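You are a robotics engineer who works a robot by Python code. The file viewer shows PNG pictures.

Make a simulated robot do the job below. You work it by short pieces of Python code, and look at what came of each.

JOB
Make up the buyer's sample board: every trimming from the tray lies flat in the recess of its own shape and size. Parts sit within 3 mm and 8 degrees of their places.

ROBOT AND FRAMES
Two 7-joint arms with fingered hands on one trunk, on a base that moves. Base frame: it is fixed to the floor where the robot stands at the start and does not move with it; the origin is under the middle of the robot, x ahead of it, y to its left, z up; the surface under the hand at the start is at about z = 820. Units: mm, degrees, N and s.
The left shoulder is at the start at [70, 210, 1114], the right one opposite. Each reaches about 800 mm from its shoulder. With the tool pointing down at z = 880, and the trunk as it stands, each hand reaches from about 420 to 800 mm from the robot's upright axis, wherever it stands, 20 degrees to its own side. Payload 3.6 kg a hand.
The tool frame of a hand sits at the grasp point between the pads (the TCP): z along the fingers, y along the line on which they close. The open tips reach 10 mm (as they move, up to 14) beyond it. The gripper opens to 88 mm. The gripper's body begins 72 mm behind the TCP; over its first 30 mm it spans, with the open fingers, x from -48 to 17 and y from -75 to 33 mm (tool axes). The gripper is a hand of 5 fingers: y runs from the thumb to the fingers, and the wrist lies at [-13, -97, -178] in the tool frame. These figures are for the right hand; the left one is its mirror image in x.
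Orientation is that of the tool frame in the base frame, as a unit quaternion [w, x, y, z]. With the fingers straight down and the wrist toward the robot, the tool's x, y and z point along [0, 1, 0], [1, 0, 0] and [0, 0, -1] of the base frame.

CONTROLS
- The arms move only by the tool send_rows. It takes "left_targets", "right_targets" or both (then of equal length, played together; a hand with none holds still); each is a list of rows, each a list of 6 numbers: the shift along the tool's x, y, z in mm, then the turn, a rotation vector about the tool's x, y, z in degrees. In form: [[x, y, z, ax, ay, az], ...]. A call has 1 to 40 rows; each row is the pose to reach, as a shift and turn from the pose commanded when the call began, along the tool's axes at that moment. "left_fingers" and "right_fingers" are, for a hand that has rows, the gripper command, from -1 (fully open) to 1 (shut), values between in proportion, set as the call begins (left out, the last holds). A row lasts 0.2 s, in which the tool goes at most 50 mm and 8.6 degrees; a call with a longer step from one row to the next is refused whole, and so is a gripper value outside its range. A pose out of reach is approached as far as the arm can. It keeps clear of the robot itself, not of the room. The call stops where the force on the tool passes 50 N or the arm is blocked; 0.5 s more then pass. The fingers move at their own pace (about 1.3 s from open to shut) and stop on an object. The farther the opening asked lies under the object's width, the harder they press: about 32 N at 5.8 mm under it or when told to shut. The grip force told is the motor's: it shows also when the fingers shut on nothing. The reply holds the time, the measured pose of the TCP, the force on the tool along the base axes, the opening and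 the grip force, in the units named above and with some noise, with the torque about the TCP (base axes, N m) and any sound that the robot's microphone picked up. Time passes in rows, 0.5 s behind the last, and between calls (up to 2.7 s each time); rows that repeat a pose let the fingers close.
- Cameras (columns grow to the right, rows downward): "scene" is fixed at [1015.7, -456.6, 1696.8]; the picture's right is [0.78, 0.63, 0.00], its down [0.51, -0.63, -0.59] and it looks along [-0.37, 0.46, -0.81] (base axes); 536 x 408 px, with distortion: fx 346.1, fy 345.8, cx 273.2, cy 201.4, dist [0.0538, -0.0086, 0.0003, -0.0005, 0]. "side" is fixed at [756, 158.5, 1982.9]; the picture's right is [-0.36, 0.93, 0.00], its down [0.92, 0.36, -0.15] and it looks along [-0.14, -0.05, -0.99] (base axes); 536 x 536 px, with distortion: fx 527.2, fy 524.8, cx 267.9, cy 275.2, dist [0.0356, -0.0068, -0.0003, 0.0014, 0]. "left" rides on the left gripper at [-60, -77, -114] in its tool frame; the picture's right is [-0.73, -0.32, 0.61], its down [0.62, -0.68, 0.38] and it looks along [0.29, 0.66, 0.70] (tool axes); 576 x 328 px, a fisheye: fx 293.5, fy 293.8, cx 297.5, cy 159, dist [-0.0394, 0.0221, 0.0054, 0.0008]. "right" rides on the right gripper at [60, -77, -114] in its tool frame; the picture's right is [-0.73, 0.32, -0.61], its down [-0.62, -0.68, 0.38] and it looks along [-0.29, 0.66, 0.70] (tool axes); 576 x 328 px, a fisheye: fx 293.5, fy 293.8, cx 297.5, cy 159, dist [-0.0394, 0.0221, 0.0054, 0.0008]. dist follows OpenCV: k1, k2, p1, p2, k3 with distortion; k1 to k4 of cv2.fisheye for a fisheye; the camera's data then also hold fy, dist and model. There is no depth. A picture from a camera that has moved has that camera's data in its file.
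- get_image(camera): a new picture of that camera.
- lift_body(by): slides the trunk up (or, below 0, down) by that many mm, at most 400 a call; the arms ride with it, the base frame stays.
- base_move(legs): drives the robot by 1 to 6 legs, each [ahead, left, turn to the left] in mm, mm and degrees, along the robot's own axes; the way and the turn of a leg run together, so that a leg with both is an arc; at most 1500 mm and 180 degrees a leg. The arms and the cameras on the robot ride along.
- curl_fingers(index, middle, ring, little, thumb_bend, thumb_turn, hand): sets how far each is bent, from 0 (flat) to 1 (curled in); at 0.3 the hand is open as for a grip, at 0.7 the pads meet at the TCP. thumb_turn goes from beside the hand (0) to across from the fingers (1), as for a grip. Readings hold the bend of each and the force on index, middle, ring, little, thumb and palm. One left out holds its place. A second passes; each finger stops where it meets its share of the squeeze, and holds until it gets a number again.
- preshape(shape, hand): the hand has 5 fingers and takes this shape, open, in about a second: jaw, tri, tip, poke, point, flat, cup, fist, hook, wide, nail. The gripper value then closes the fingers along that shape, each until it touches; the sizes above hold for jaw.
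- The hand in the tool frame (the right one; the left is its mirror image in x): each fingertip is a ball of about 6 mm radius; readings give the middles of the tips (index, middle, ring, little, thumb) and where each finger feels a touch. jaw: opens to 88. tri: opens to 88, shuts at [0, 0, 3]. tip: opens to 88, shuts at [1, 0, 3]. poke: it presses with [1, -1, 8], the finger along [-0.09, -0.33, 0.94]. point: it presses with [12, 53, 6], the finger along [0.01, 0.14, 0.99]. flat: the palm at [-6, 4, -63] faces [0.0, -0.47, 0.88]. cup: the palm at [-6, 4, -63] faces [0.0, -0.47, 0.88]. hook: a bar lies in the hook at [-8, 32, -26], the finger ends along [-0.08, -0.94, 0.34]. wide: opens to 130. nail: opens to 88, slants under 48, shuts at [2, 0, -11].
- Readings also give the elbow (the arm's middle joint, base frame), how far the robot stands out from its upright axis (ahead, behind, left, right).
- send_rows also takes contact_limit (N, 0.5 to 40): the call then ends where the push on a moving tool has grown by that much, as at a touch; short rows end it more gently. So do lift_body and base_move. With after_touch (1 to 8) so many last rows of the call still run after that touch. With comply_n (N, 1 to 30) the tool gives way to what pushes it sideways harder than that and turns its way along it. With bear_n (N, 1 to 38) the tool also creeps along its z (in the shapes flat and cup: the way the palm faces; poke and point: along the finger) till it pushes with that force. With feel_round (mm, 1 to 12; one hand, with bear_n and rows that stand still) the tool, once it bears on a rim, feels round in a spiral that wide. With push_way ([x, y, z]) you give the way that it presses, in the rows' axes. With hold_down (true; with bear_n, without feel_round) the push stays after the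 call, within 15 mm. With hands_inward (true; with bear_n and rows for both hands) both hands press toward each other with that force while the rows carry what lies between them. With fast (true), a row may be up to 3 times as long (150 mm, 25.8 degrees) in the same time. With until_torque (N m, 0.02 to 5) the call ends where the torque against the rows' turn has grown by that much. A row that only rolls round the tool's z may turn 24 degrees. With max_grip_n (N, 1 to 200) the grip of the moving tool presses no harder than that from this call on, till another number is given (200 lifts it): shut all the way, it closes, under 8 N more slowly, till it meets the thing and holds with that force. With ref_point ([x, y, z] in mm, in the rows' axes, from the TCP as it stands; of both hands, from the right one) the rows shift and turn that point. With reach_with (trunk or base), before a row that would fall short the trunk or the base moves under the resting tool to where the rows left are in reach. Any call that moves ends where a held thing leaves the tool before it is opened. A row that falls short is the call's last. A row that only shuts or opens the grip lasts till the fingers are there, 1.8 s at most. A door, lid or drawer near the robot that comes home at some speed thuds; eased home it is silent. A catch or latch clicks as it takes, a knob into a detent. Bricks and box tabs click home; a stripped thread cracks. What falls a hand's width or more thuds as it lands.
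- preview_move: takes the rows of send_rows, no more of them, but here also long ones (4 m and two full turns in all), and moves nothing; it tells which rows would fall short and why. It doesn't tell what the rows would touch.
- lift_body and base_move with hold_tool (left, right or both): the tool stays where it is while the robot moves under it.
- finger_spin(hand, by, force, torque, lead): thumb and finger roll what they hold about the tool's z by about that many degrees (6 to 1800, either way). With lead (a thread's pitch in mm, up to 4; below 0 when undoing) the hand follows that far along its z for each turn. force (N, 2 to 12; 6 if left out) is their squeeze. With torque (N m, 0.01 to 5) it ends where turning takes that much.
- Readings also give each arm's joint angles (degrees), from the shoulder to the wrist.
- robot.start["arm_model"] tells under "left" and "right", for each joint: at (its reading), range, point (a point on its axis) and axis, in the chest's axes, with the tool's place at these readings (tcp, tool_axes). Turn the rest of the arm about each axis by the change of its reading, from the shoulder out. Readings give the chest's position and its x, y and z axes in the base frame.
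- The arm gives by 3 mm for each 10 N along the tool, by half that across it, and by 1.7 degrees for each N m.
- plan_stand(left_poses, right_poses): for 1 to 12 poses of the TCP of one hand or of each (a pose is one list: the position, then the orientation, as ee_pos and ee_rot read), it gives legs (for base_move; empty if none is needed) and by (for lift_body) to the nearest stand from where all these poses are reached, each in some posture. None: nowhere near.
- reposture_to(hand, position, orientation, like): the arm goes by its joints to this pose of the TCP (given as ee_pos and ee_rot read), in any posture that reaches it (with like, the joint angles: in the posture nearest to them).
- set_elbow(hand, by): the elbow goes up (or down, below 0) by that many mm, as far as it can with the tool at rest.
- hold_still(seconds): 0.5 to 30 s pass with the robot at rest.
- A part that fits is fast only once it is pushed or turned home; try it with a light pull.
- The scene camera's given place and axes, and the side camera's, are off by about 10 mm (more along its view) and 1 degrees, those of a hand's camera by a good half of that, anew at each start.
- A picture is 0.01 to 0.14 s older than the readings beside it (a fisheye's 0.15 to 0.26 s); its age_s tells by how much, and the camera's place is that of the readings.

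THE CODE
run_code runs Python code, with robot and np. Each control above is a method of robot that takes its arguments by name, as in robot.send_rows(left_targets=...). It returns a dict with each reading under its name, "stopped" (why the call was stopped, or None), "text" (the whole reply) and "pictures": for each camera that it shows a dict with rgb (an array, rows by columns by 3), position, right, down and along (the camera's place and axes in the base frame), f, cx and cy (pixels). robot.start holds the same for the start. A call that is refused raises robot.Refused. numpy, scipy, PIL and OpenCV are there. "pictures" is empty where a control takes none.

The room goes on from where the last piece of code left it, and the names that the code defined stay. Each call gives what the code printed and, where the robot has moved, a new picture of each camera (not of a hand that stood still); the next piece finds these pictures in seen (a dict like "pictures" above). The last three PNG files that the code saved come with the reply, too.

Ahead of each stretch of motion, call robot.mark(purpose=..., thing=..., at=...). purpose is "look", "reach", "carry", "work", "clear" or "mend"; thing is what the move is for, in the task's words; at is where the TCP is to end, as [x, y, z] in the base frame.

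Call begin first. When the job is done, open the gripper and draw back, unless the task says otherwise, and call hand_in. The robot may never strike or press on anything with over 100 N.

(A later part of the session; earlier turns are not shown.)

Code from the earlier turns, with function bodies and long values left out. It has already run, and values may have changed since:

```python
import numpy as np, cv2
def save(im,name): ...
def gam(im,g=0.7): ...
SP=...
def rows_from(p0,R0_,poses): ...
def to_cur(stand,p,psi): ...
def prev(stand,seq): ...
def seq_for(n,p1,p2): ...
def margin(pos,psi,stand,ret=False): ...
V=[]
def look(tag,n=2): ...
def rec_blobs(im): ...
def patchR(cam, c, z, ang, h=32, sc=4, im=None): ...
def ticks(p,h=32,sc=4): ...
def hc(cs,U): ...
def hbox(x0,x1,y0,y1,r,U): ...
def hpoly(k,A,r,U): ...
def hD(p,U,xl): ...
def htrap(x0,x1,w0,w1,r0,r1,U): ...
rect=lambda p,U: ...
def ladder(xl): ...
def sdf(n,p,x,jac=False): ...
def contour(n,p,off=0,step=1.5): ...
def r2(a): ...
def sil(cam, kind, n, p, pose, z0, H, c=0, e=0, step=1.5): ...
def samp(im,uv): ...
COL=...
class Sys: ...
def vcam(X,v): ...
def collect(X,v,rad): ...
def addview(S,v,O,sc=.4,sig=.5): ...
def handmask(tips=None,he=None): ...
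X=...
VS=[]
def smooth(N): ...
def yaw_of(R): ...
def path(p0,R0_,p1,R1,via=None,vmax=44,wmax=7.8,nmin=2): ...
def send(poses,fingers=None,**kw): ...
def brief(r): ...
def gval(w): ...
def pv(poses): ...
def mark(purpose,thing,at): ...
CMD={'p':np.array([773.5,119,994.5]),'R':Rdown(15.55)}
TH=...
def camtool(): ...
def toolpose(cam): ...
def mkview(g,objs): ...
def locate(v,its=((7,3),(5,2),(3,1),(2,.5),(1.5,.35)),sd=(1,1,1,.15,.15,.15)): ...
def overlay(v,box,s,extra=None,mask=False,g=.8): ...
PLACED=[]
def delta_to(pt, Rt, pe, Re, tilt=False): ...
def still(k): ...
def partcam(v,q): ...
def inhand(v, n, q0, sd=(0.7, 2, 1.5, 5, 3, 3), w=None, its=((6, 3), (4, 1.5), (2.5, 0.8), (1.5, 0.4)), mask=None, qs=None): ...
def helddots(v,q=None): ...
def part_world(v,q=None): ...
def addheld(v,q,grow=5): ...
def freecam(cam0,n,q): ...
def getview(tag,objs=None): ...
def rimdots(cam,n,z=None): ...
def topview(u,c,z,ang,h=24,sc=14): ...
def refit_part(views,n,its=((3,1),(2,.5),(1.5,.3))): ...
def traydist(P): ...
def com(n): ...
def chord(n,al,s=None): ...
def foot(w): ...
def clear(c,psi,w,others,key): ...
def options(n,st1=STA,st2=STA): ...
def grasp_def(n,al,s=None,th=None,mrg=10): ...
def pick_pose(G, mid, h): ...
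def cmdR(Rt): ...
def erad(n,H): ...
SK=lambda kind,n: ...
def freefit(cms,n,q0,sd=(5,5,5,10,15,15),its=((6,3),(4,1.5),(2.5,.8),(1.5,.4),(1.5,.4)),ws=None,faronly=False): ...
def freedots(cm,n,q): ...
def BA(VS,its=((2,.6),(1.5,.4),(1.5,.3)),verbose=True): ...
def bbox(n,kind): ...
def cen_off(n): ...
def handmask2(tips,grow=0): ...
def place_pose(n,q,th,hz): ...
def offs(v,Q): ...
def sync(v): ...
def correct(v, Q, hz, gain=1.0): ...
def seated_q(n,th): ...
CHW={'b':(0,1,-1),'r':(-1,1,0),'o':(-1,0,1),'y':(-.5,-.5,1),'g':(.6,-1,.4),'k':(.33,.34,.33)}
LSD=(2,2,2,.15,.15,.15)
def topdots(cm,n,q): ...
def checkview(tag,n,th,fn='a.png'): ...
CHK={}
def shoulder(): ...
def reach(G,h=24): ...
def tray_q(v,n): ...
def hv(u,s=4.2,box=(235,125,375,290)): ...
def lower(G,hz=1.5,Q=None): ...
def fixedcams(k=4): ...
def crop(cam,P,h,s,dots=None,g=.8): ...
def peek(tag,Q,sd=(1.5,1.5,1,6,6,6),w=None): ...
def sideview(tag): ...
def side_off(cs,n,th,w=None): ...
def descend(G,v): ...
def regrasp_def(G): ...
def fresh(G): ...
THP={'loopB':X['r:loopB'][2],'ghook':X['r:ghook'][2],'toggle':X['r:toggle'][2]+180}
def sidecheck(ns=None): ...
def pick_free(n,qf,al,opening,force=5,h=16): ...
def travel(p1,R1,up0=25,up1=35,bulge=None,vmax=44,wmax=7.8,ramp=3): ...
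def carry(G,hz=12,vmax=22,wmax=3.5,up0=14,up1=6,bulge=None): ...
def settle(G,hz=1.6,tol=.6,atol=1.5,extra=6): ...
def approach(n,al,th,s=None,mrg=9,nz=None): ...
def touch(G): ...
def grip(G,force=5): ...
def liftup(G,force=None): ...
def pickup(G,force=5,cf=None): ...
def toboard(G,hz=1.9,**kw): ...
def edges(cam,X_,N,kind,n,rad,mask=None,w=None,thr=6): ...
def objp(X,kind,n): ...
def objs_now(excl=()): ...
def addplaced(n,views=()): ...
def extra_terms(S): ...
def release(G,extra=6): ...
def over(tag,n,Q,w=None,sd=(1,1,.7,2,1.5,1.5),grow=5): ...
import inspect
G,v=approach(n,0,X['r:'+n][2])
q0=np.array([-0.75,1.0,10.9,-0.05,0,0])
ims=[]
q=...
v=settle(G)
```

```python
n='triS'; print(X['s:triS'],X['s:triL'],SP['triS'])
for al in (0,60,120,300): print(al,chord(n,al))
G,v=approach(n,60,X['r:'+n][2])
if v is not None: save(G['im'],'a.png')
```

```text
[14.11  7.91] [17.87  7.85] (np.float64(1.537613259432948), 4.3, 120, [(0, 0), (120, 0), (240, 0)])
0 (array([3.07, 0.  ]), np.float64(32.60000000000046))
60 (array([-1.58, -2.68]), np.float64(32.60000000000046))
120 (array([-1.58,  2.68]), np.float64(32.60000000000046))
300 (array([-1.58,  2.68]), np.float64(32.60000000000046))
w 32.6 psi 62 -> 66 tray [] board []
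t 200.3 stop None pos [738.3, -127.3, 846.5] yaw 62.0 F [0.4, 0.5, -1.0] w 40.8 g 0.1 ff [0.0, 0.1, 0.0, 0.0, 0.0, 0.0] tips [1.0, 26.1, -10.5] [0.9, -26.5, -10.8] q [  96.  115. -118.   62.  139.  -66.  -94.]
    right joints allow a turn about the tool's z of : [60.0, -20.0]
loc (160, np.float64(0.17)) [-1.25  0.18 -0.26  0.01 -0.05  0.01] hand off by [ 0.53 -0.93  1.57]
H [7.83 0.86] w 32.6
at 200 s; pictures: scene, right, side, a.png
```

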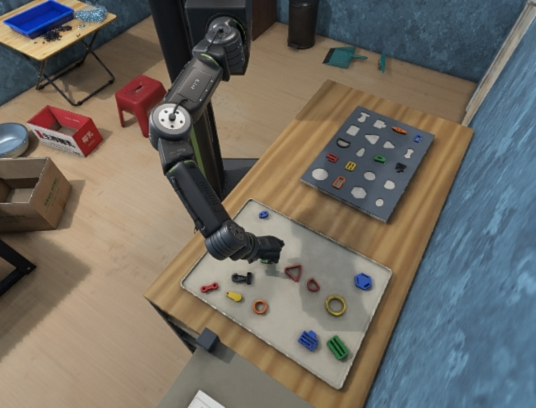

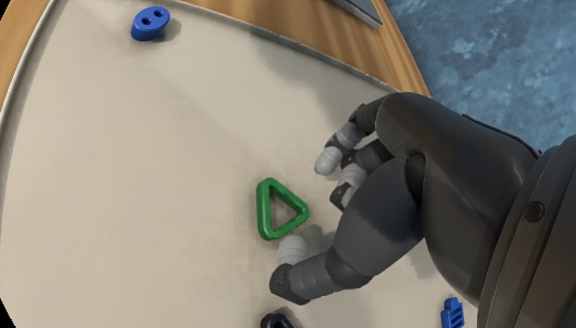

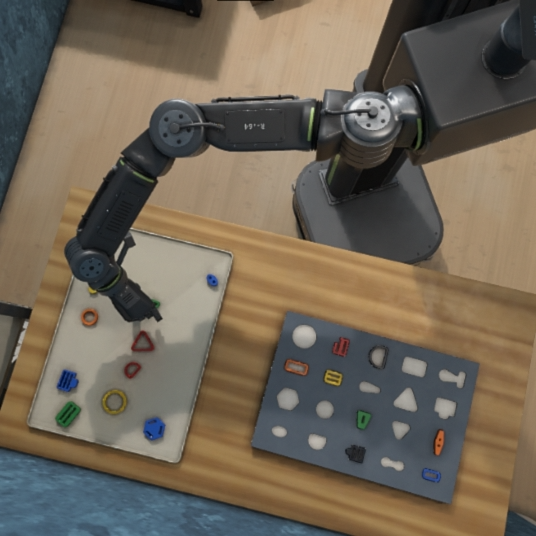

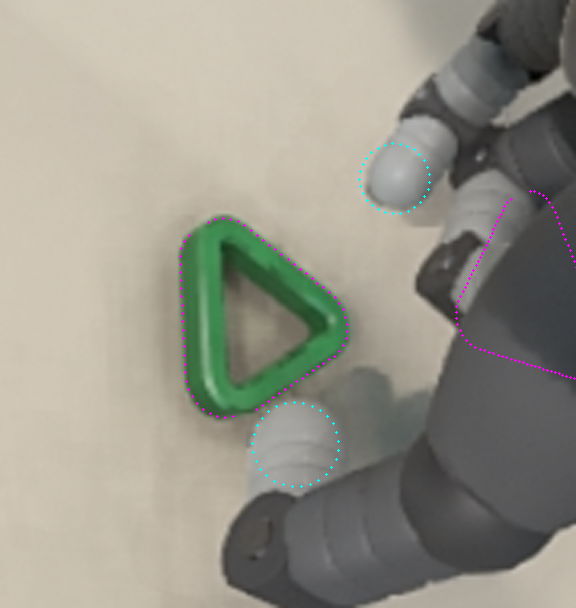

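```python
v=touch(G)
```

```text
t 203.1 stop None pos [738.8, -125.5, 819.6] yaw 62.0 F [1.5, -0.4, 1.9] w 40.9 g 0.0 ff [1.1, 0.0, 0.1, 0.1, 0.8, 0.0] tips [1.0, 26.1, -10.5] [0.9, -26.5, -10.8] q [ 101.  114. -126.   60.  141.  -64.  -97.]
    left_mean force : [-0.06, -0.15, 0.06]
    right_mean force : [-0.13, -0.11, 0.81]
    right_touch : [[3.4, 24.3, -4.1], None, None, None, [-1.9, -22.8, -4.5]]
    right joints allow a turn about the tool's z of : [80.0, -20.0]
loc (70, np.float64(0.15)) hand off by (ahead,left,z) [ 0.66  0.56 -4.43] yaw 0.1
at 203 s; pictures: scene, right, side, a.png
```

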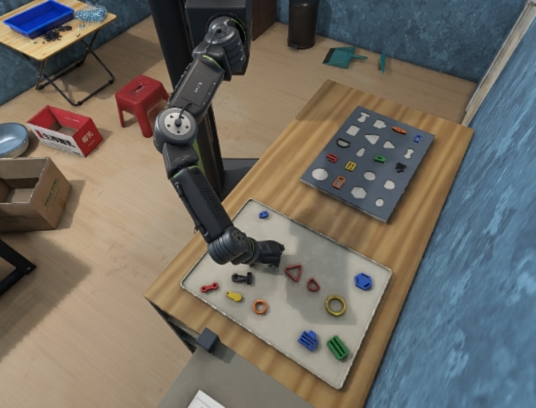

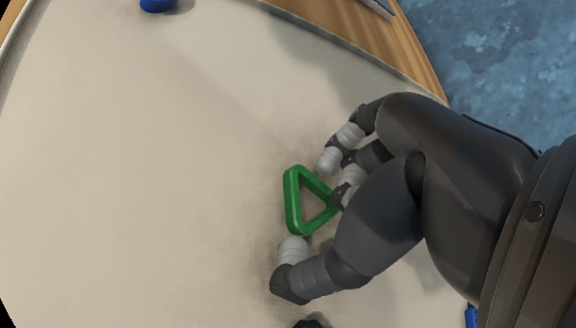

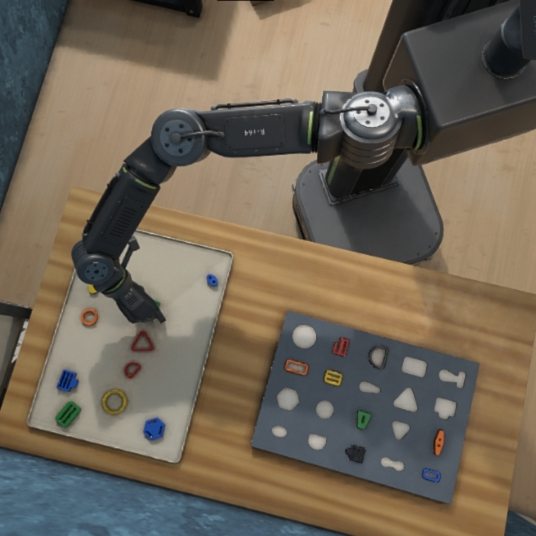

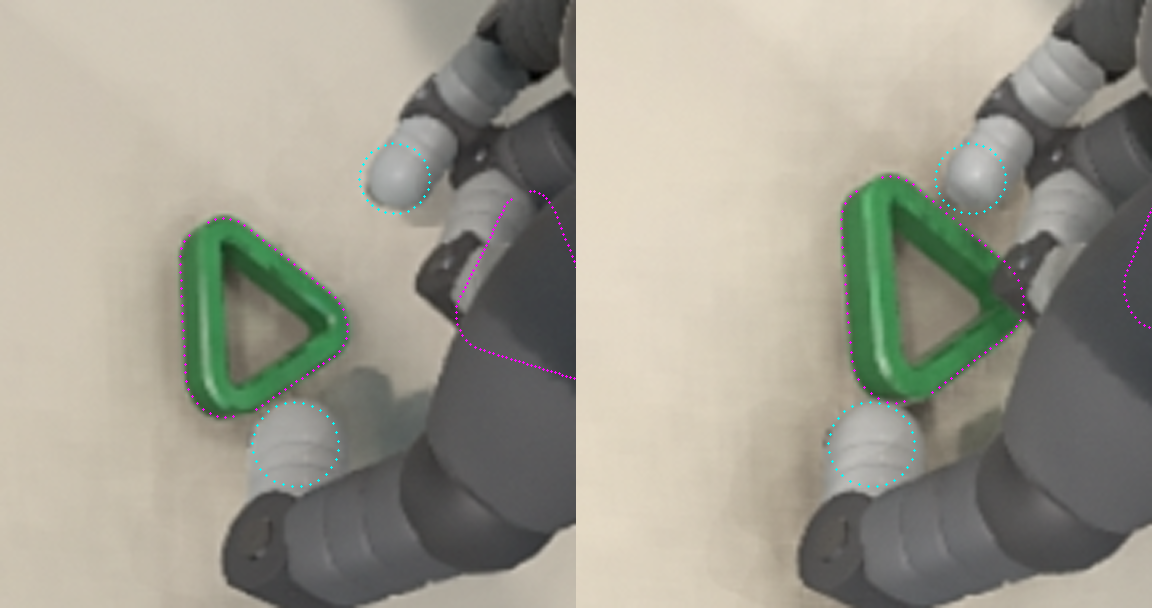

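```python
ok=pickup(G,4,3); print(ok)
```

```text
t 204.3 stop None pos [738.5, -125.9, 819.3] yaw 62.0 F [0.2, 0.4, 1.0] w 29.7 g 4.0 ff [3.8, 0.0, 0.1, 0.1, 2.6, 0.1] tips [0.7, 20.0, -11.0] [1.3, -21.5, -11.7] q [ 101.  114. -126.   60.  141.  -64.  -97.]
    right_touch : [[1.7, 16.5, -8.3], None, None, None, [-0.5, -18.2, -11.3]]
    right joints allow a turn about the tool's z of : [80.0, -20.0]
part width 32.6
before [  1.8   -0.22   9.68 -60.19   0.     0.  ] 
held   [  1.98   0.55   9.75 -58.     0.2    0.13] (48, np.float64(0.11)) H [7.81 0.86]
t 205.4 stop None pos [739.6, -125.4, 840.2] yaw 62.1 F [-0.3, -0.1, -0.7] w 28.6 g 3.2 ff [3.8, 0.0, 0.1, 0.1, 3.6, 0.0] tips [0.9, 19.8, -9.9] [2.0, -22.2, -11.4] q [  97.  115. -119.   62.  139.  -65.  -94.]
    right_touch : [[0.9, 16.9, -10.7], None, None, None, [-0.3, -17.8, -11.5]]
    right joints allow a turn about the tool's z of : [60.0, -20.0]
lifted [  2.59   0.6    9.59 -58.63  -0.3    1.5 ] (50, np.float64(0.12))
True
at 205 s; pictures: scene, right, side, a.png
```

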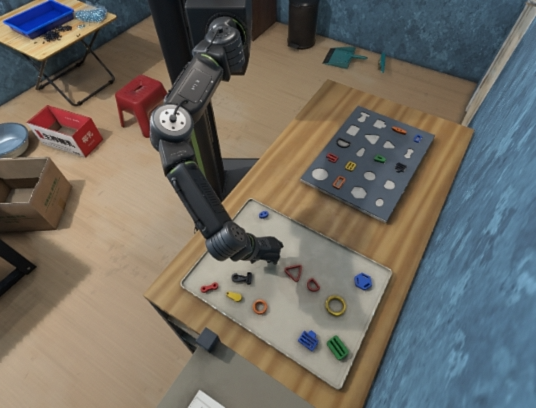

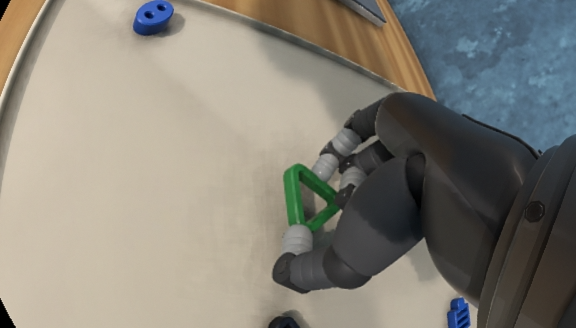

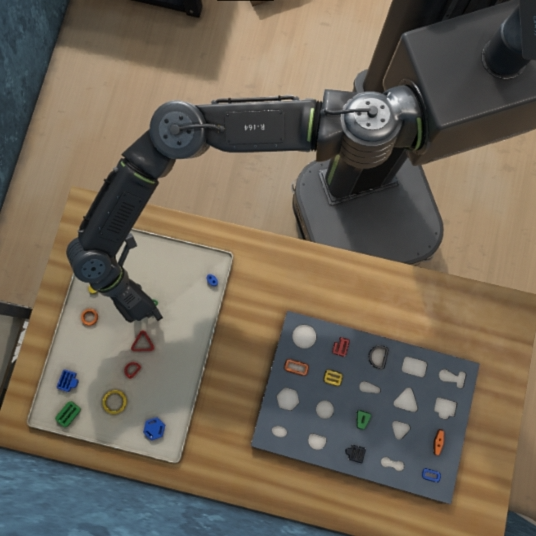

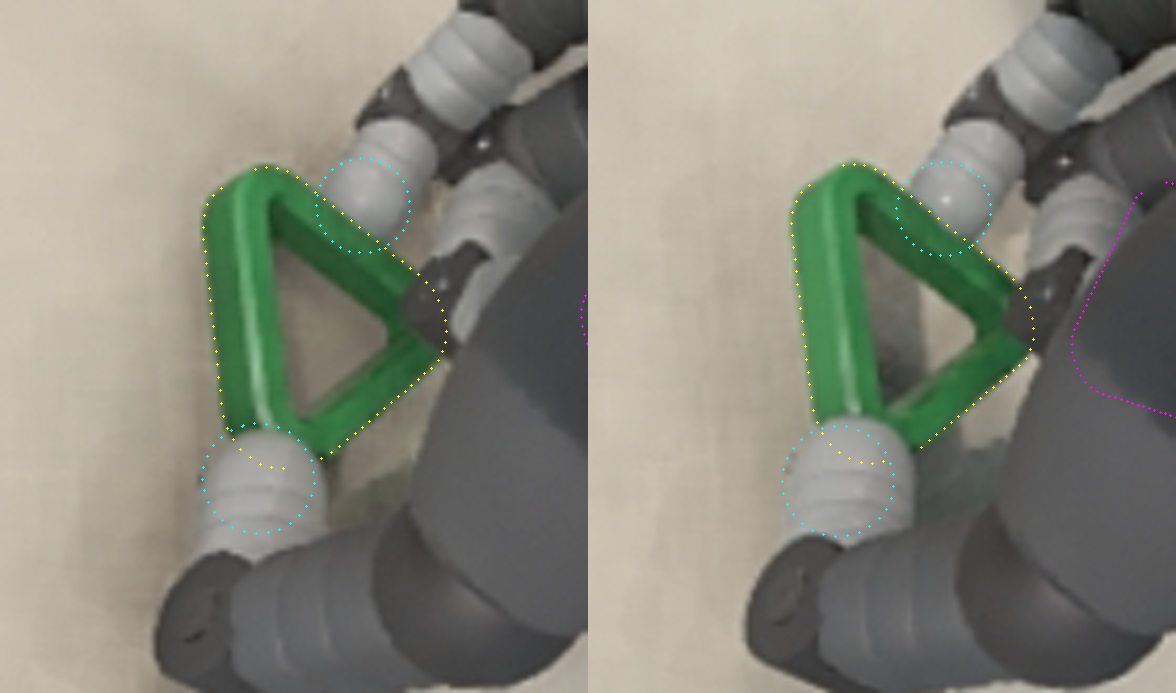

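```python
v=toboard(G)
```

```text
t 212.2 stop None pos [791.8, 460.4, 843.2] yaw 64.0 F [0.3, 0.1, -0.4] w 28.5 g 3.1 ff [3.3, 0.1, 0.0, 0.1, 3.3, 0.1] tips [0.9, 19.8, -9.9] [1.5, -20.8, -11.8] q [ 80.  55. -98.  88.  75. -37.  15.]
    right_touch : [[1.6, 16.1, -9.6], None, None, None, [-0.9, -16.5, -10.2]]
    right joints allow a turn about the tool's z of : [130.0, -70.0]
rows 33 took 6.3
loc (442, np.float64(0.24)) inhand [  1.78  -0.3   10.31 -54.58   0.44   0.97] (45, np.float64(0.31)) offset (x,y,height,turn) [-0.46 -0.76 12.07  3.97]
t 213.1 stop None pos [792.3, 462.0, 833.3] yaw 59.7 F [0.2, 0.1, 2.0] w 28.6 g 3.3 ff [6.0, 0.0, 0.0, 0.1, 3.8, 0.1] tips [1.6, 20.8, -11.4] [1.5, -20.8, -11.8] q [ 78.  54. -98.  88.  69. -37.  23.]
    right_touch : [[2.4, 16.2, -8.0], None, None, None, [0.1, -17.8, -11.2]]
    right joints allow a turn about the tool's z of : [120.0, -80.0]
loc (417, np.float64(0.24)) inhand [  1.42  -0.    11.02 -54.05   0.55   0.7 ] (43, np.float64(0.19)) offset (x,y,height,turn) [-0.04  0.77  3.04  0.68]
at 213 s; pictures: scene, right, side, a.png
```

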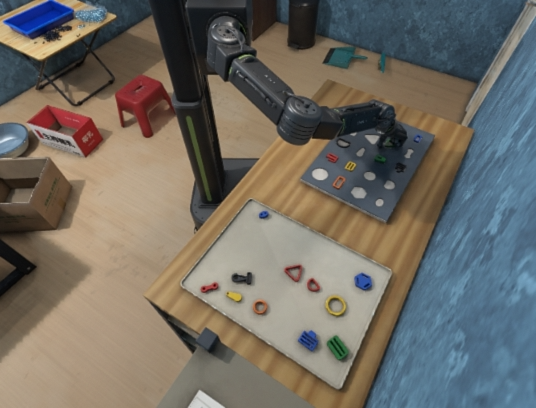

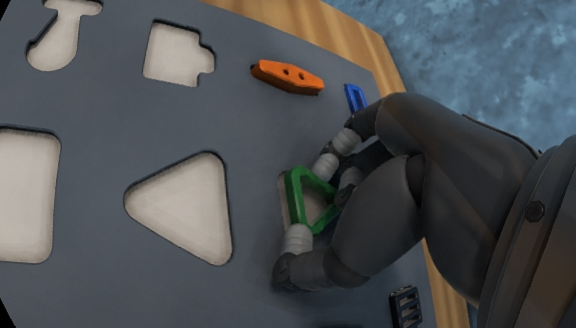

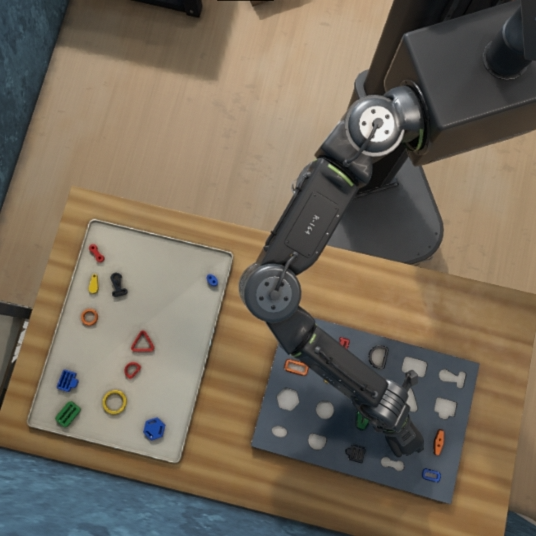

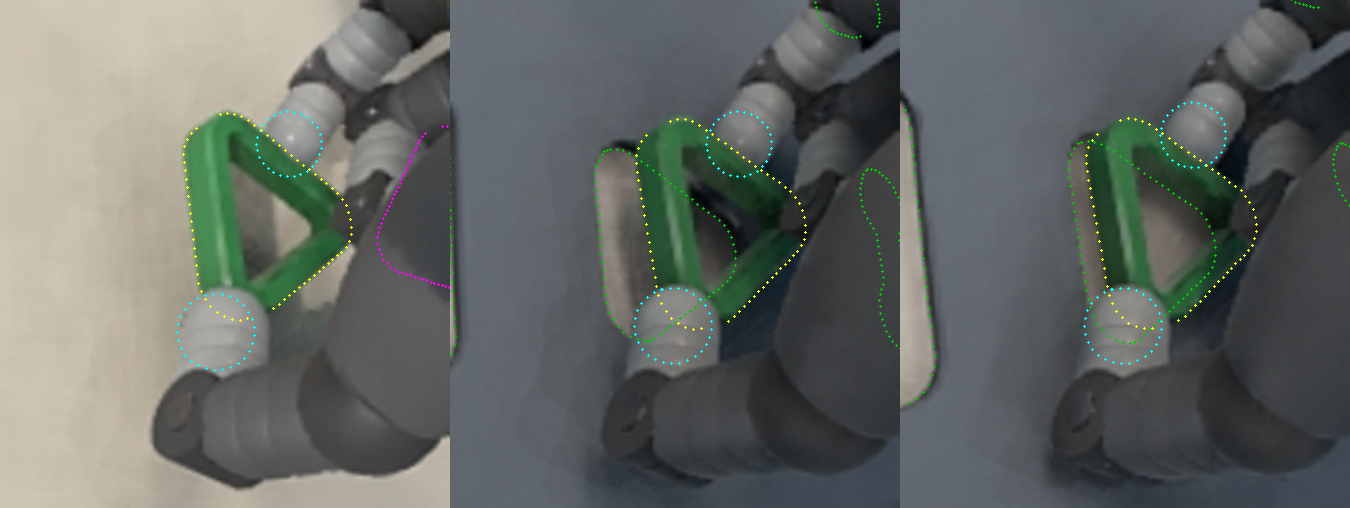

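```python
v=G['vp']; ims=[cv2.resize(gam(v['rgb'],.55)[150:260,260:360],None,fx=6,fy=6,interpolation=cv2.INTER_CUBIC)]
q0=G['vl']['q'].copy()
for sd in [(1.5,1.5,.2,5,2,2)]:
    q=inhand(v,'triS',q0,sd=sd,mask=v['hmask'],w=CHW['g'],its=((2.5,.8),(1.5,.4),(1.5,.4))); print(q[0],q[2:],offs(v,q[0])); ims.append(overlay(v,(260,150,360,260),6,extra=[(helddots(v),(255,255,0))],g=.55))
save(np.hstack(ims),'a.png')
```

```text
[  2.59  -0.49   9.61 -55.48  -0.14   1.65] (41, np.float64(0.17)) [ 0.97  1.54  1.64 -0.76]
at 213 s; pictures: a.png
```

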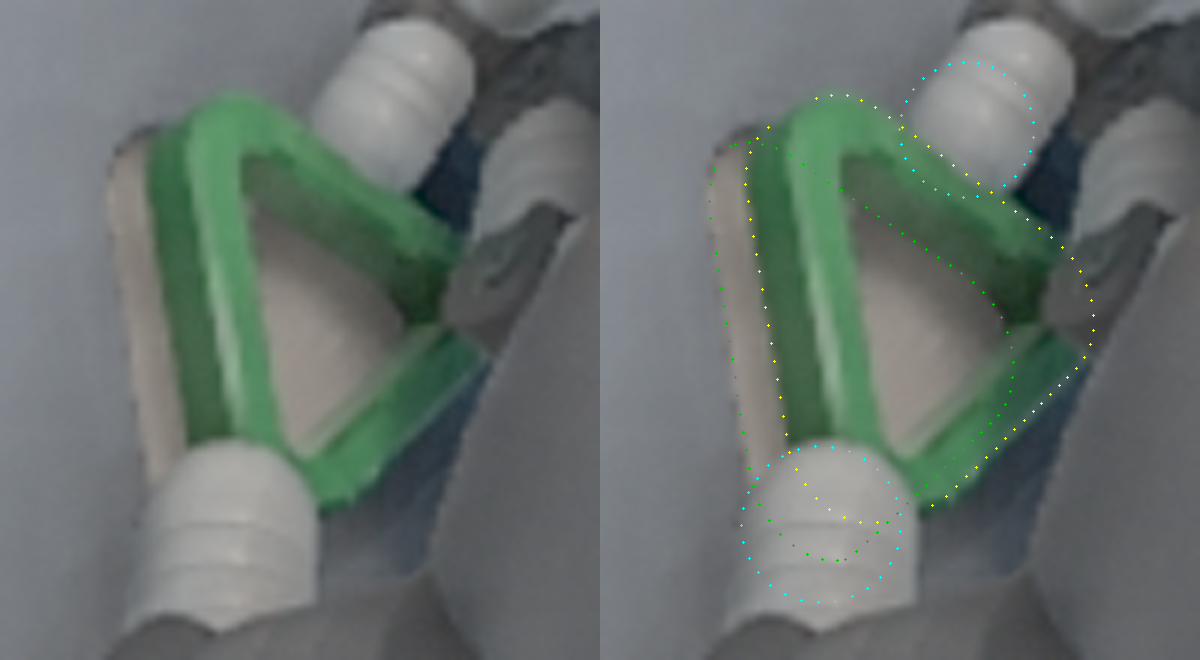

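```python
q0=np.array([2.2,-.3,10.1,-55,0,1.2])
q=inhand(v,'triS',q0,sd=(1.5,1.5,.3,5,2,2),mask=v['hmask'],w=CHW['g'],its=((2.5,.8),(1.5,.4),(1.5,.4))); o=offs(v,q[0]); print(q[0],q[2:],o)
v=lower(G,o[2]+.3)
q=inhand(v,'triS',q0,sd=(1.5,1.5,.3,5,2,2),mask=v['hmask'],w=CHW['g'],its=((2.5,.8),(1.5,.4),(1.5,.4))); o=offs(v,q[0]); print(q[0],q[2:],o)
save(overlay(v,(260,150,360,260),6,extra=[(helddots(v),(255,255,0))],g=.55),'a.png')
```

```text
[  2.1   -0.34  10.21 -54.19   0.24   0.62] (46, np.float64(0.22)) [0.59 1.19 2.23 0.54]
t 213.7 stop None pos [789.6, 460.9, 833.4] yaw 59.3 F [0.0, 1.1, 2.5] w 28.5 g 2.5 ff [5.5, 0.0, 0.0, 0.0, 3.3, 0.0] tips [1.6, 20.8, -11.4] [1.5, -20.8, -11.8] q [ 78.  55. -98.  89.  68. -37.  25.]
    right_touch : [[1.9, 16.0, -8.1], None, None, None, [0.5, -17.1, -11.7]]
    right joints allow a turn about the tool's z of : [120.0, -80.0]
loc (409, np.float64(0.24)) inhand [  1.9   -0.3   10.63 -54.     0.29   0.58] (43, np.float64(0.34)) offset (x,y,height,turn) [-0.14  0.75  2.42 -0.15]
[  2.16  -0.45  10.22 -53.93   0.66   0.72] (43, np.float64(0.32)) [ 0.12  0.89  2.01 -0.08]
at 214 s; pictures: scene, side, a.png
```

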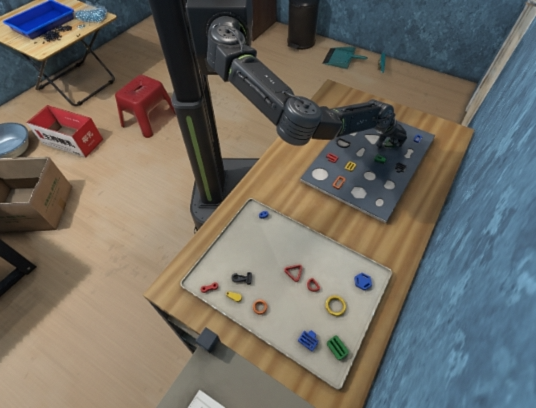

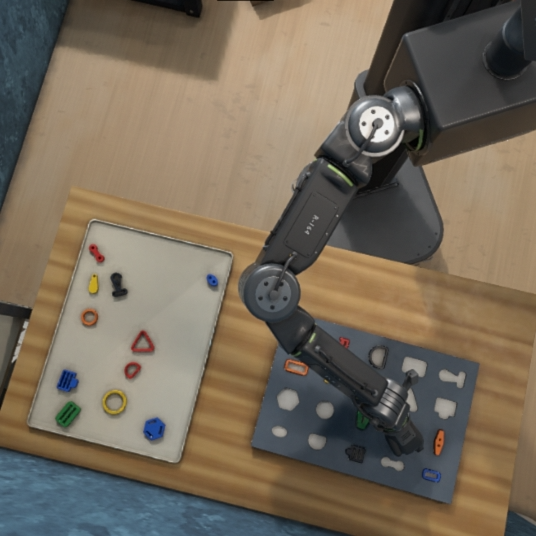

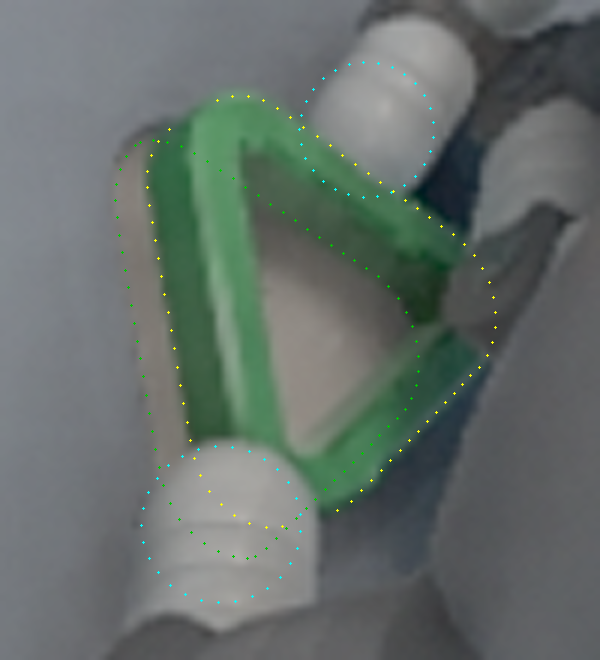

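```python
v=lower(G,o[2]+.7,Q=q[0])
q=inhand(v,'triS',q0,sd=(1.5,1.5,.3,5,2,2),mask=v['hmask'],w=CHW['g'],its=((2.5,.8),(1.5,.4),(1.5,.4))); o=offs(v,q[0]); print(q[0],q[2:],o)
if np.hypot(*o[:2])<.8 and abs(o[3])<1.5:
    THP['triS']=G['th']; release(G)
else: save(overlay(v,(260,150,360,260),6,extra=[(helddots(v),(255,255,0))],g=.55),'a.png')
```

```text
t 214.9 stop None pos [791.4, 460.6, 833.1] yaw 59.3 F [0.1, 0.5, 1.4] w 28.8 g 2.6 ff [4.5, 0.0, 0.1, 0.0, 3.2, 0.0] tips [1.6, 20.8, -11.4] [1.5, -20.8, -11.8] q [ 78.  55. -98.  89.  68. -37.  24.]
    right_touch : [[1.2, 16.0, -9.5], None, None, None, [0.4, -17.1, -10.6]]
    right joints allow a turn about the tool's z of : [120.0, -80.0]
loc (413, np.float64(0.22)) inhand [  1.93  -0.34  10.5  -53.84   0.51   0.68] (43, np.float64(0.22)) offset (x,y,height,turn) [-0.63 -1.47  2.48 -0.02]
[  2.22  -0.48  10.19 -54.04   0.06   0.74] (44, np.float64(0.22)) [-0.35 -1.29  2.16 -0.22]
at 215 s; pictures: scene, side, a.png
```

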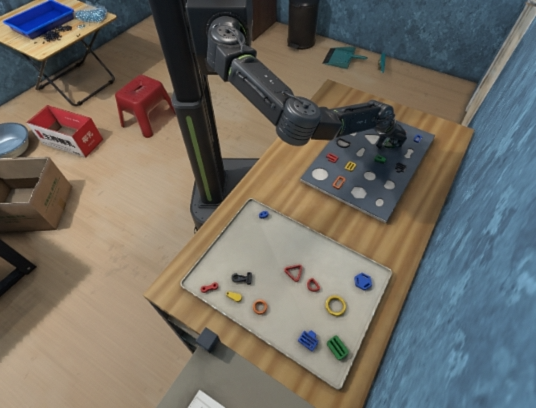

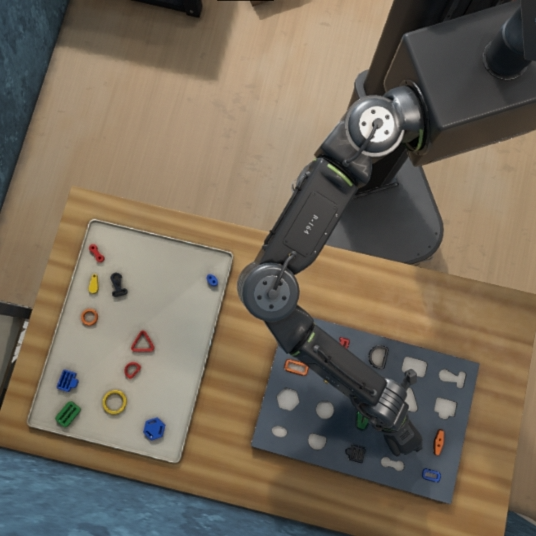

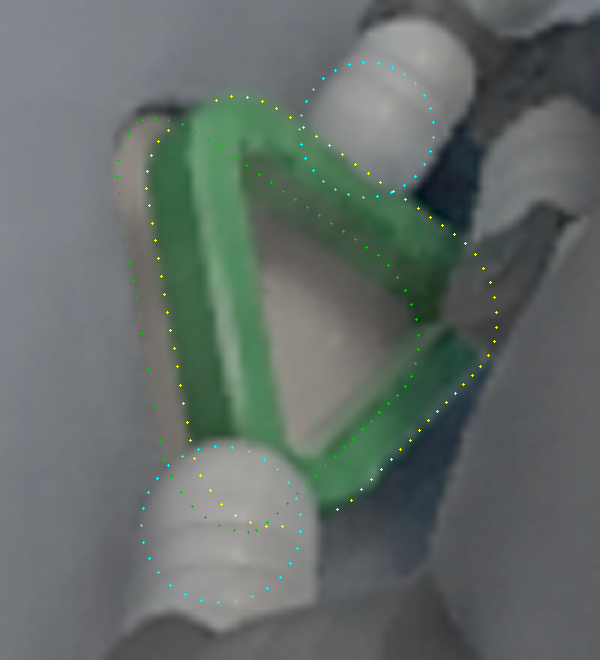

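```python
pe,Re=sync(v); p1=pe+np.array([.3,1.15,.5]); mark('carry',TH['triS'],p1); r=send([(p1,CMD['R'])]*2); brief(r)
v=over('triS_p','triS',q[0]); G['vp']=v
q=inhand(v,'triS',q0,sd=(1.5,1.5,.3,5,2,2),mask=v['hmask'],w=CHW['g'],its=((2.5,.8),(1.5,.4),(1.5,.4))); o=offs(v,q[0]); print(q[0],q[2:],o); sync(v)
if np.hypot(*o[:2])<.85 and abs(o[3])<1.5:
    THP['triS']=G['th']; release(G)
else: save(overlay(v,(260,150,360,260),6,extra=[(helddots(v),(255,255,0))],g=.55),'a.png')
```

```text
t 215.4 stop None pos [791.8, 459.6, 833.9] yaw 59.1 F [-0.2, -0.6, 0.2] w 28.7 g 2.9 ff [4.2, 0.1, 0.1, 0.1, 3.6, 0.0] tips [1.6, 20.8, -11.4] [1.5, -20.8, -11.8] q [ 78.  55. -98.  89.  68. -37.  24.]
    right_touch : [[1.5, 15.7, -9.1], None, None, None, [0.4, -16.4, -11.1]]
    right joints allow a turn about the tool's z of : [120.0, -80.0]
loc (418, np.float64(0.23)) inhand [  1.89  -0.38  10.42 -54.18   0.     0.55] (43, np.float64(0.18)) offset (x,y,height,turn) [ 0.27 -1.89  2.26 -0.37]
[  2.01  -0.47  10.19 -54.34   0.19   0.83] (44, np.float64(0.2)) [ 0.4  -1.83  2.03 -0.53]
at 215 s; pictures: scene, side, a.png
```

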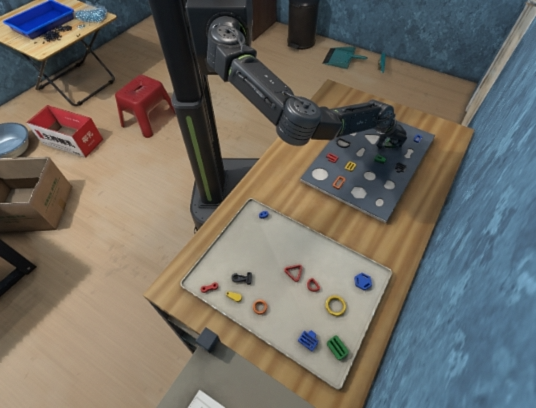

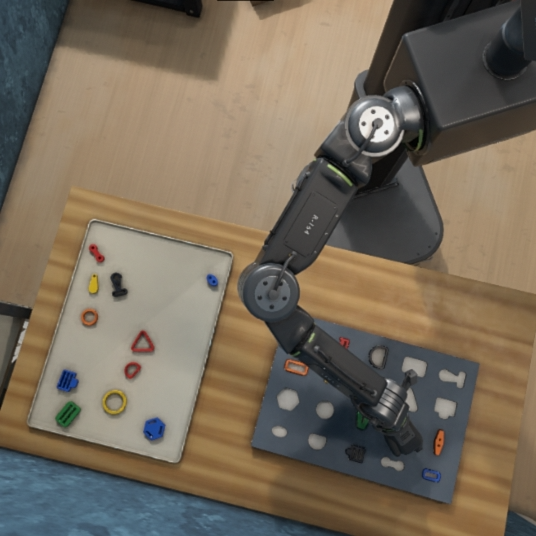

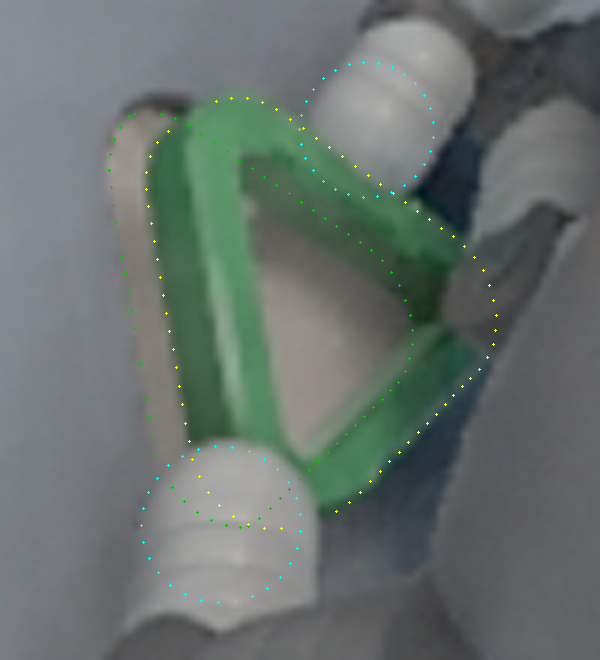

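```python
v=over('triS_p','triS',q[0]); G['vp']=v
q=inhand(v,'triS',q0,sd=(1.5,1.5,.3,5,2,2),mask=v['hmask'],w=CHW['g'],its=((2.5,.8),(1.5,.4),(1.5,.4))); o=offs(v,q[0]); print(q[0],q[2:],o); sync(v)
g=robot.get_image(camera='right'); print({k:(vv if k!='pictures' else None) for k,vv in g.items() if k not in('text',)}, g['pictures']['right'].get('age_s'))
```

```text
loc (416, np.float64(0.23)) inhand [  1.85  -0.35  10.49 -54.25   0.08   0.75] (43, np.float64(0.2)) offset (x,y,height,turn) [ 0.22 -1.91  2.33 -0.44]
[  2.05  -0.48  10.2  -54.19   0.14   0.79] (44, np.float64(0.21)) [ 0.43 -1.81  2.04 -0.39]
{'stopped': None, 'taken': '', 'pictures': None} 0.188
at 215 s; pictures: none, as the robot has not moved
```

```python
def nudge(G,d,q0,sd=(1.5,1.5,.3,5,2,2),tol=.85):
    n=G['n']; v=G['vp']; pe,Re=sync(v); p1=pe+np.array(d,float); mark('carry',TH[n],p1); r=send([(p1,CMD['R'])]*2); brief(r)
    v=over(n+'_p',n,q0); G['vp']=v
    q=inhand(v,n,q0,sd=sd,mask=v['hmask'],w=CHW[COL[n]],its=((2.5,.8),(1.5,.4),(1.5,.4))); o=offs(v,q[0]); print(q[0],q[2:],o); sync(v)
    if np.hypot(*o[:2])<tol and (abs(o[3])<1.5):
        THP[n]=G['th']; release(G); return True
    save(hv(v,5),'a.png'); return False
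nudge(G,[-.35,1.6,0],q[0])
```

```text
t 215.8 stop None pos [791.8, 461.5, 833.4] yaw 59.1 F [-0.3, -0.5, 0.3] w 28.7 g 3.2 ff [4.4, 0.0, 0.0, 0.1, 3.7, 0.0] tips [1.6, 20.8, -11.4] [1.5, -20.8, -11.8] q [ 78.  55. -98.  89.  68. -37.  24.]
    right_touch : [[1.0, 16.0, -9.5], None, None, None, [0.2, -16.8, -10.3]]
    right joints allow a turn about the tool's z of : [120.0, -80.0]
loc (426, np.float64(0.24)) inhand [  1.85  -0.36  10.53 -54.22   0.1    0.67] (43, np.float64(0.26)) offset (x,y,height,turn) [ 0.44 -0.39  2.55 -0.43]
[  2.04  -0.43  10.28 -54.     0.39   0.53] (43, np.float64(0.22)) [ 0.6  -0.26  2.3  -0.2 ]
t 218.3 stop None pos [791.7, 461.4, 858.5] yaw 59.1 F [-0.5, 0.8, -0.5] w 38.0 g 0.0 ff [0.0, 0.0, 0.0, 0.1, 0.0, 0.0] tips [0.5, 24.8, -11.3] [1.3, -26.1, -11.3] q [ 80.  56. -97.  91.  70. -40.  24.]
    right joints allow a turn about the tool's z of : [120.0, -80.0]
if seated: offset [1.85 1.33] turn -10.1 (25, np.float64(0.52)) loc (449, np.float64(0.21)) (on the rim it would seem shifted by [1.83 0.72] )
at 218 s; pictures: scene, right, side, a.png
```

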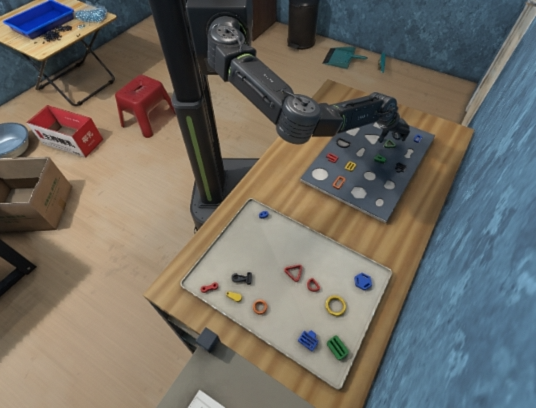

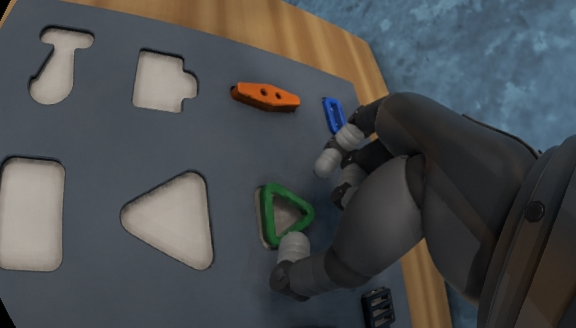

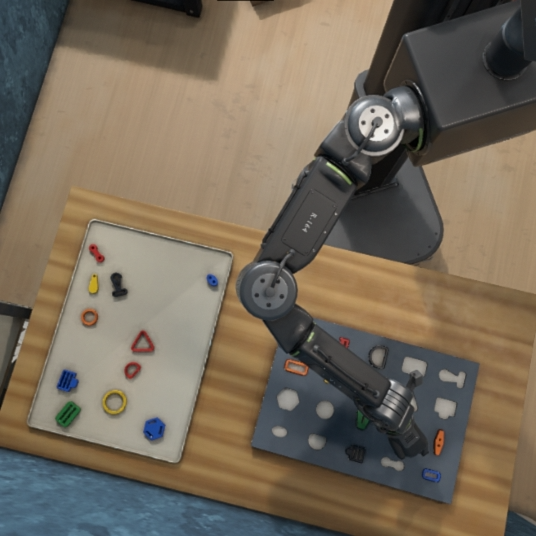

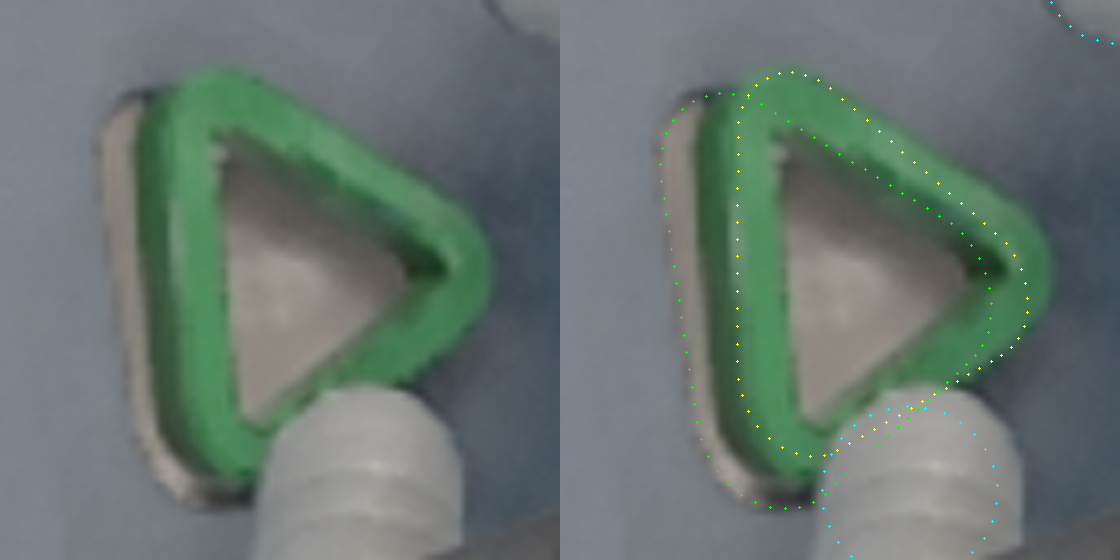

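```python
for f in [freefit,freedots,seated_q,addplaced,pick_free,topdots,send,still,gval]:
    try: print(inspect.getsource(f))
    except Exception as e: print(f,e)
n='triS'; v=CHK[n]; ch=vcam(X,v); q0=seated_q(n,G['th']); print(q0)
ims=[]
for z in (1.5,):
    q1=q0+[2.5,.5,z,0,0,0]
    qq=freefit([(ch,v['mask'])],n,q1,sd=(3,3,1,5,6,6),ws=CHW[COL[n]],its=((4,1.5),(2.5,.8),(1.5,.4),(1.5,.3))); print(qq[0]-q0,qq[2:])
    u2=dict(v); u2['objs']=[]
    ims.append(overlay(u2,(240,165,330,260),7,extra=[(freedots(ch,n,qq[0]),(255,255,0)),(rimdots(ch,n),(0,255,0))],g=.65))
save(np.hstack(ims),'a.png')
```

```text
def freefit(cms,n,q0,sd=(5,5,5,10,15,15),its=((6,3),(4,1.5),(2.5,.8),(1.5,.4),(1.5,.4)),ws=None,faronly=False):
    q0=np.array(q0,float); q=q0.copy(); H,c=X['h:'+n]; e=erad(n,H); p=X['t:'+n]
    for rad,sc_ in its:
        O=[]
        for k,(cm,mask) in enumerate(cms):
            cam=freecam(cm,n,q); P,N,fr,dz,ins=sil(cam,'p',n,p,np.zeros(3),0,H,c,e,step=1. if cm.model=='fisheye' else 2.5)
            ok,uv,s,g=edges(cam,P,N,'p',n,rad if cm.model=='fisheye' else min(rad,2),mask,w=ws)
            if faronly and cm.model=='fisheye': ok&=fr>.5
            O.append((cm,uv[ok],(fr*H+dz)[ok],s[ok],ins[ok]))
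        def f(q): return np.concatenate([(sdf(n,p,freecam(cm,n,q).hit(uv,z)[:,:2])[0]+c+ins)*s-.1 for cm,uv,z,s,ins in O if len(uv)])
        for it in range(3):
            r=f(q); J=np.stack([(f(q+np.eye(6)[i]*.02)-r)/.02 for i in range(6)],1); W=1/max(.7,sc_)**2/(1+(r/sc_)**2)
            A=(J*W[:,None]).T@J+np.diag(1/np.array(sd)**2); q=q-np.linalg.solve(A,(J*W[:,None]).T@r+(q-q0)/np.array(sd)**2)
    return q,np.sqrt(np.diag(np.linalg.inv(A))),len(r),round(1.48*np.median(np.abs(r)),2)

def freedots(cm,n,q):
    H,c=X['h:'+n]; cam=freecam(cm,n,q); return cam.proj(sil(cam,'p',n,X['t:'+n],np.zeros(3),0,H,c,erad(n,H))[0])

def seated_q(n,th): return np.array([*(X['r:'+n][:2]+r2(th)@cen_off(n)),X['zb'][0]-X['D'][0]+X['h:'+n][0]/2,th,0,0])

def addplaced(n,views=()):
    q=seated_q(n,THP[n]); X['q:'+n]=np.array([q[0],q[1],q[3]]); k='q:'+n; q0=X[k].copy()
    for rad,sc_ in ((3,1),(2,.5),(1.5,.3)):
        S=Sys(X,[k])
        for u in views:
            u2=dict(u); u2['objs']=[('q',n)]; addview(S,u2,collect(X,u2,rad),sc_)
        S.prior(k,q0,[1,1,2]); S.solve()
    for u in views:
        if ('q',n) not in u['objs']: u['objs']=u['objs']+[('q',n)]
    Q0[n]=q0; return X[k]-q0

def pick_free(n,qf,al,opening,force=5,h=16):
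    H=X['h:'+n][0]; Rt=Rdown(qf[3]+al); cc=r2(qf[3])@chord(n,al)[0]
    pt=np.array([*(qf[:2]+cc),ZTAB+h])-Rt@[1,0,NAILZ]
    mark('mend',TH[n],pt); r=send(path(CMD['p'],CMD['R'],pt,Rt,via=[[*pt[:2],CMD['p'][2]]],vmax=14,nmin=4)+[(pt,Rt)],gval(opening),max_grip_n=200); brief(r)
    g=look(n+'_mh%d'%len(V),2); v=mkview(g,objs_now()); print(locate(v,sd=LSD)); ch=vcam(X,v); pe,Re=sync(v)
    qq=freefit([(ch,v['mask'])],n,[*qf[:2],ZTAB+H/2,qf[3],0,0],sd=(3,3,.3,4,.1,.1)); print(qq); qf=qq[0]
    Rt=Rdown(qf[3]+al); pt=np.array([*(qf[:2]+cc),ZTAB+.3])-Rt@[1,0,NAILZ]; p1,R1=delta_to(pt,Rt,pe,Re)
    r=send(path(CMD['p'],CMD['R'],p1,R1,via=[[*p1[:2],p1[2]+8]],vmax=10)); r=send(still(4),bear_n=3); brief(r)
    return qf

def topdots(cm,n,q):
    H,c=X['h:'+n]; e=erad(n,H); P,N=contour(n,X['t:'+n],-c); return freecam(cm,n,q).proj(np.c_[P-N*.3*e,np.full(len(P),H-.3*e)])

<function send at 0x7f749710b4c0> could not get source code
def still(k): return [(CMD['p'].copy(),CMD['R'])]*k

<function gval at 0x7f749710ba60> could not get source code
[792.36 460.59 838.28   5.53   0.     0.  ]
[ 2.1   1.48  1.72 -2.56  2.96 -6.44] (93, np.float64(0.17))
at 218 s; pictures: a.png
```

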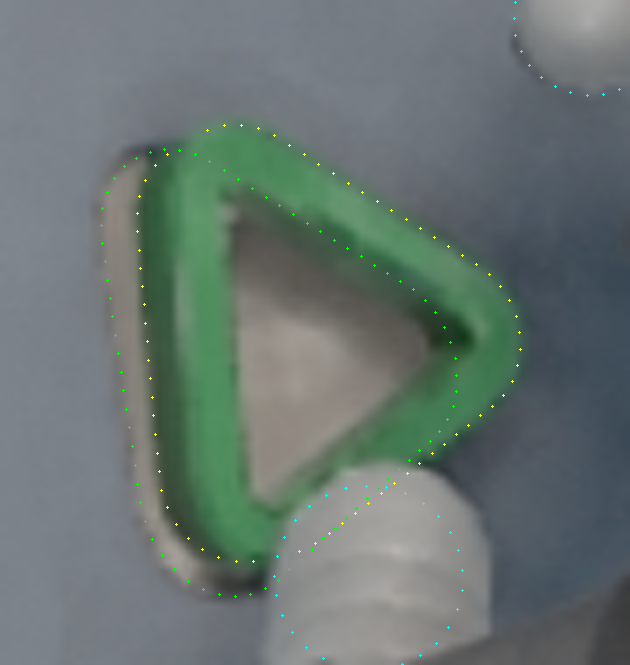

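```python
PLACED.remove('triS'); VS.remove(CHK['triS']) if any(u is CHK['triS'] for u in VS[:0]) else None
VS[:]=[u for u in VS if u is not CHK['triS']]
qf=qq[0].copy(); c0=seated_q('triS',G['th'])[:2]
nn=np.array([np.cos(np.radians(65.5)),np.sin(np.radians(65.5))]); dd=np.array([np.cos(np.radians(35)),np.sin(np.radians(35))])
TIPI=np.array([1.0,24.6,-11.0])
pe,Re=sync(CHK['triS'])
endc=c0+nn*18.4; startc=endc+dd*5.6
def tcp_for(tipxy,hz,R): 
    p=np.array([*tipxy,0])-R@TIPI; p[2]=X['zb'][0]-4.5+hz; return p
p1=tcp_for(startc,1.3,Re); print(pe,p1)
mark('mend',TH['triS'],p1)
r=send(path(CMD['p'],CMD['R'],p1,CMD['R'],via=[[*p1[:2],p1[2]+12]],vmax=10)+[(p1,CMD['R'])]); brief(r)
def seefree(n,qf,tag,sd=(2,2,1,4,5,5),box=(245,140,365,270),s=5.5):
    g=look(tag+'%d'%len(V),2); v=mkview(g,objs_now([n])); l=locate(v,sd=LSD); ch=vcam(X,v); pe,Re=sync(v)
    qq=freefit([(ch,v['mask'])],n,qf,sd=sd,ws=CHW[COL[n]],its=((4,1.5),(2.5,.8),(1.5,.4),(1.5,.3))); print('loc',l,'part off',qq[0]-seated_q(n,THP[n]),qq[2:])
    u2=dict(v); u2['objs']=[]
    save(overlay(u2,box,s,extra=[(freedots(ch,n,qq[0]),(255,255,0)),(rimdots(ch,n),(0,255,0))],g=.65),'a.png'); return v,qq[0],pe,Re
v,qf2,pe,Re=seefree('triS',qf,'triS_m'); print('hand off',pe-p1)
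```

```text
[791.3  460.02 857.06] [792.89 458.86 833.76]
t 219.5 stop None pos [794.2, 461.4, 834.1] yaw 59.3 F [-0.4, -0.7, 0.3] w 38.0 g 0.1 ff [0.1, 0.1, 0.0, 0.0, 0.0, 0.1] tips [0.5, 24.8, -11.3] [1.3, -26.1, -11.3] q [ 78.  55. -97.  88.  68. -38.  23.]
    right joints allow a turn about the tool's z of : [120.0, -80.0]
loc (414, np.float64(0.24)) part off [ 1.53  0.98  2.81 -1.64  5.34 -9.36] (71, np.float64(0.33))
hand off [0.71 0.14 1.54]
at 219 s; pictures: scene, right, side, a.png
```

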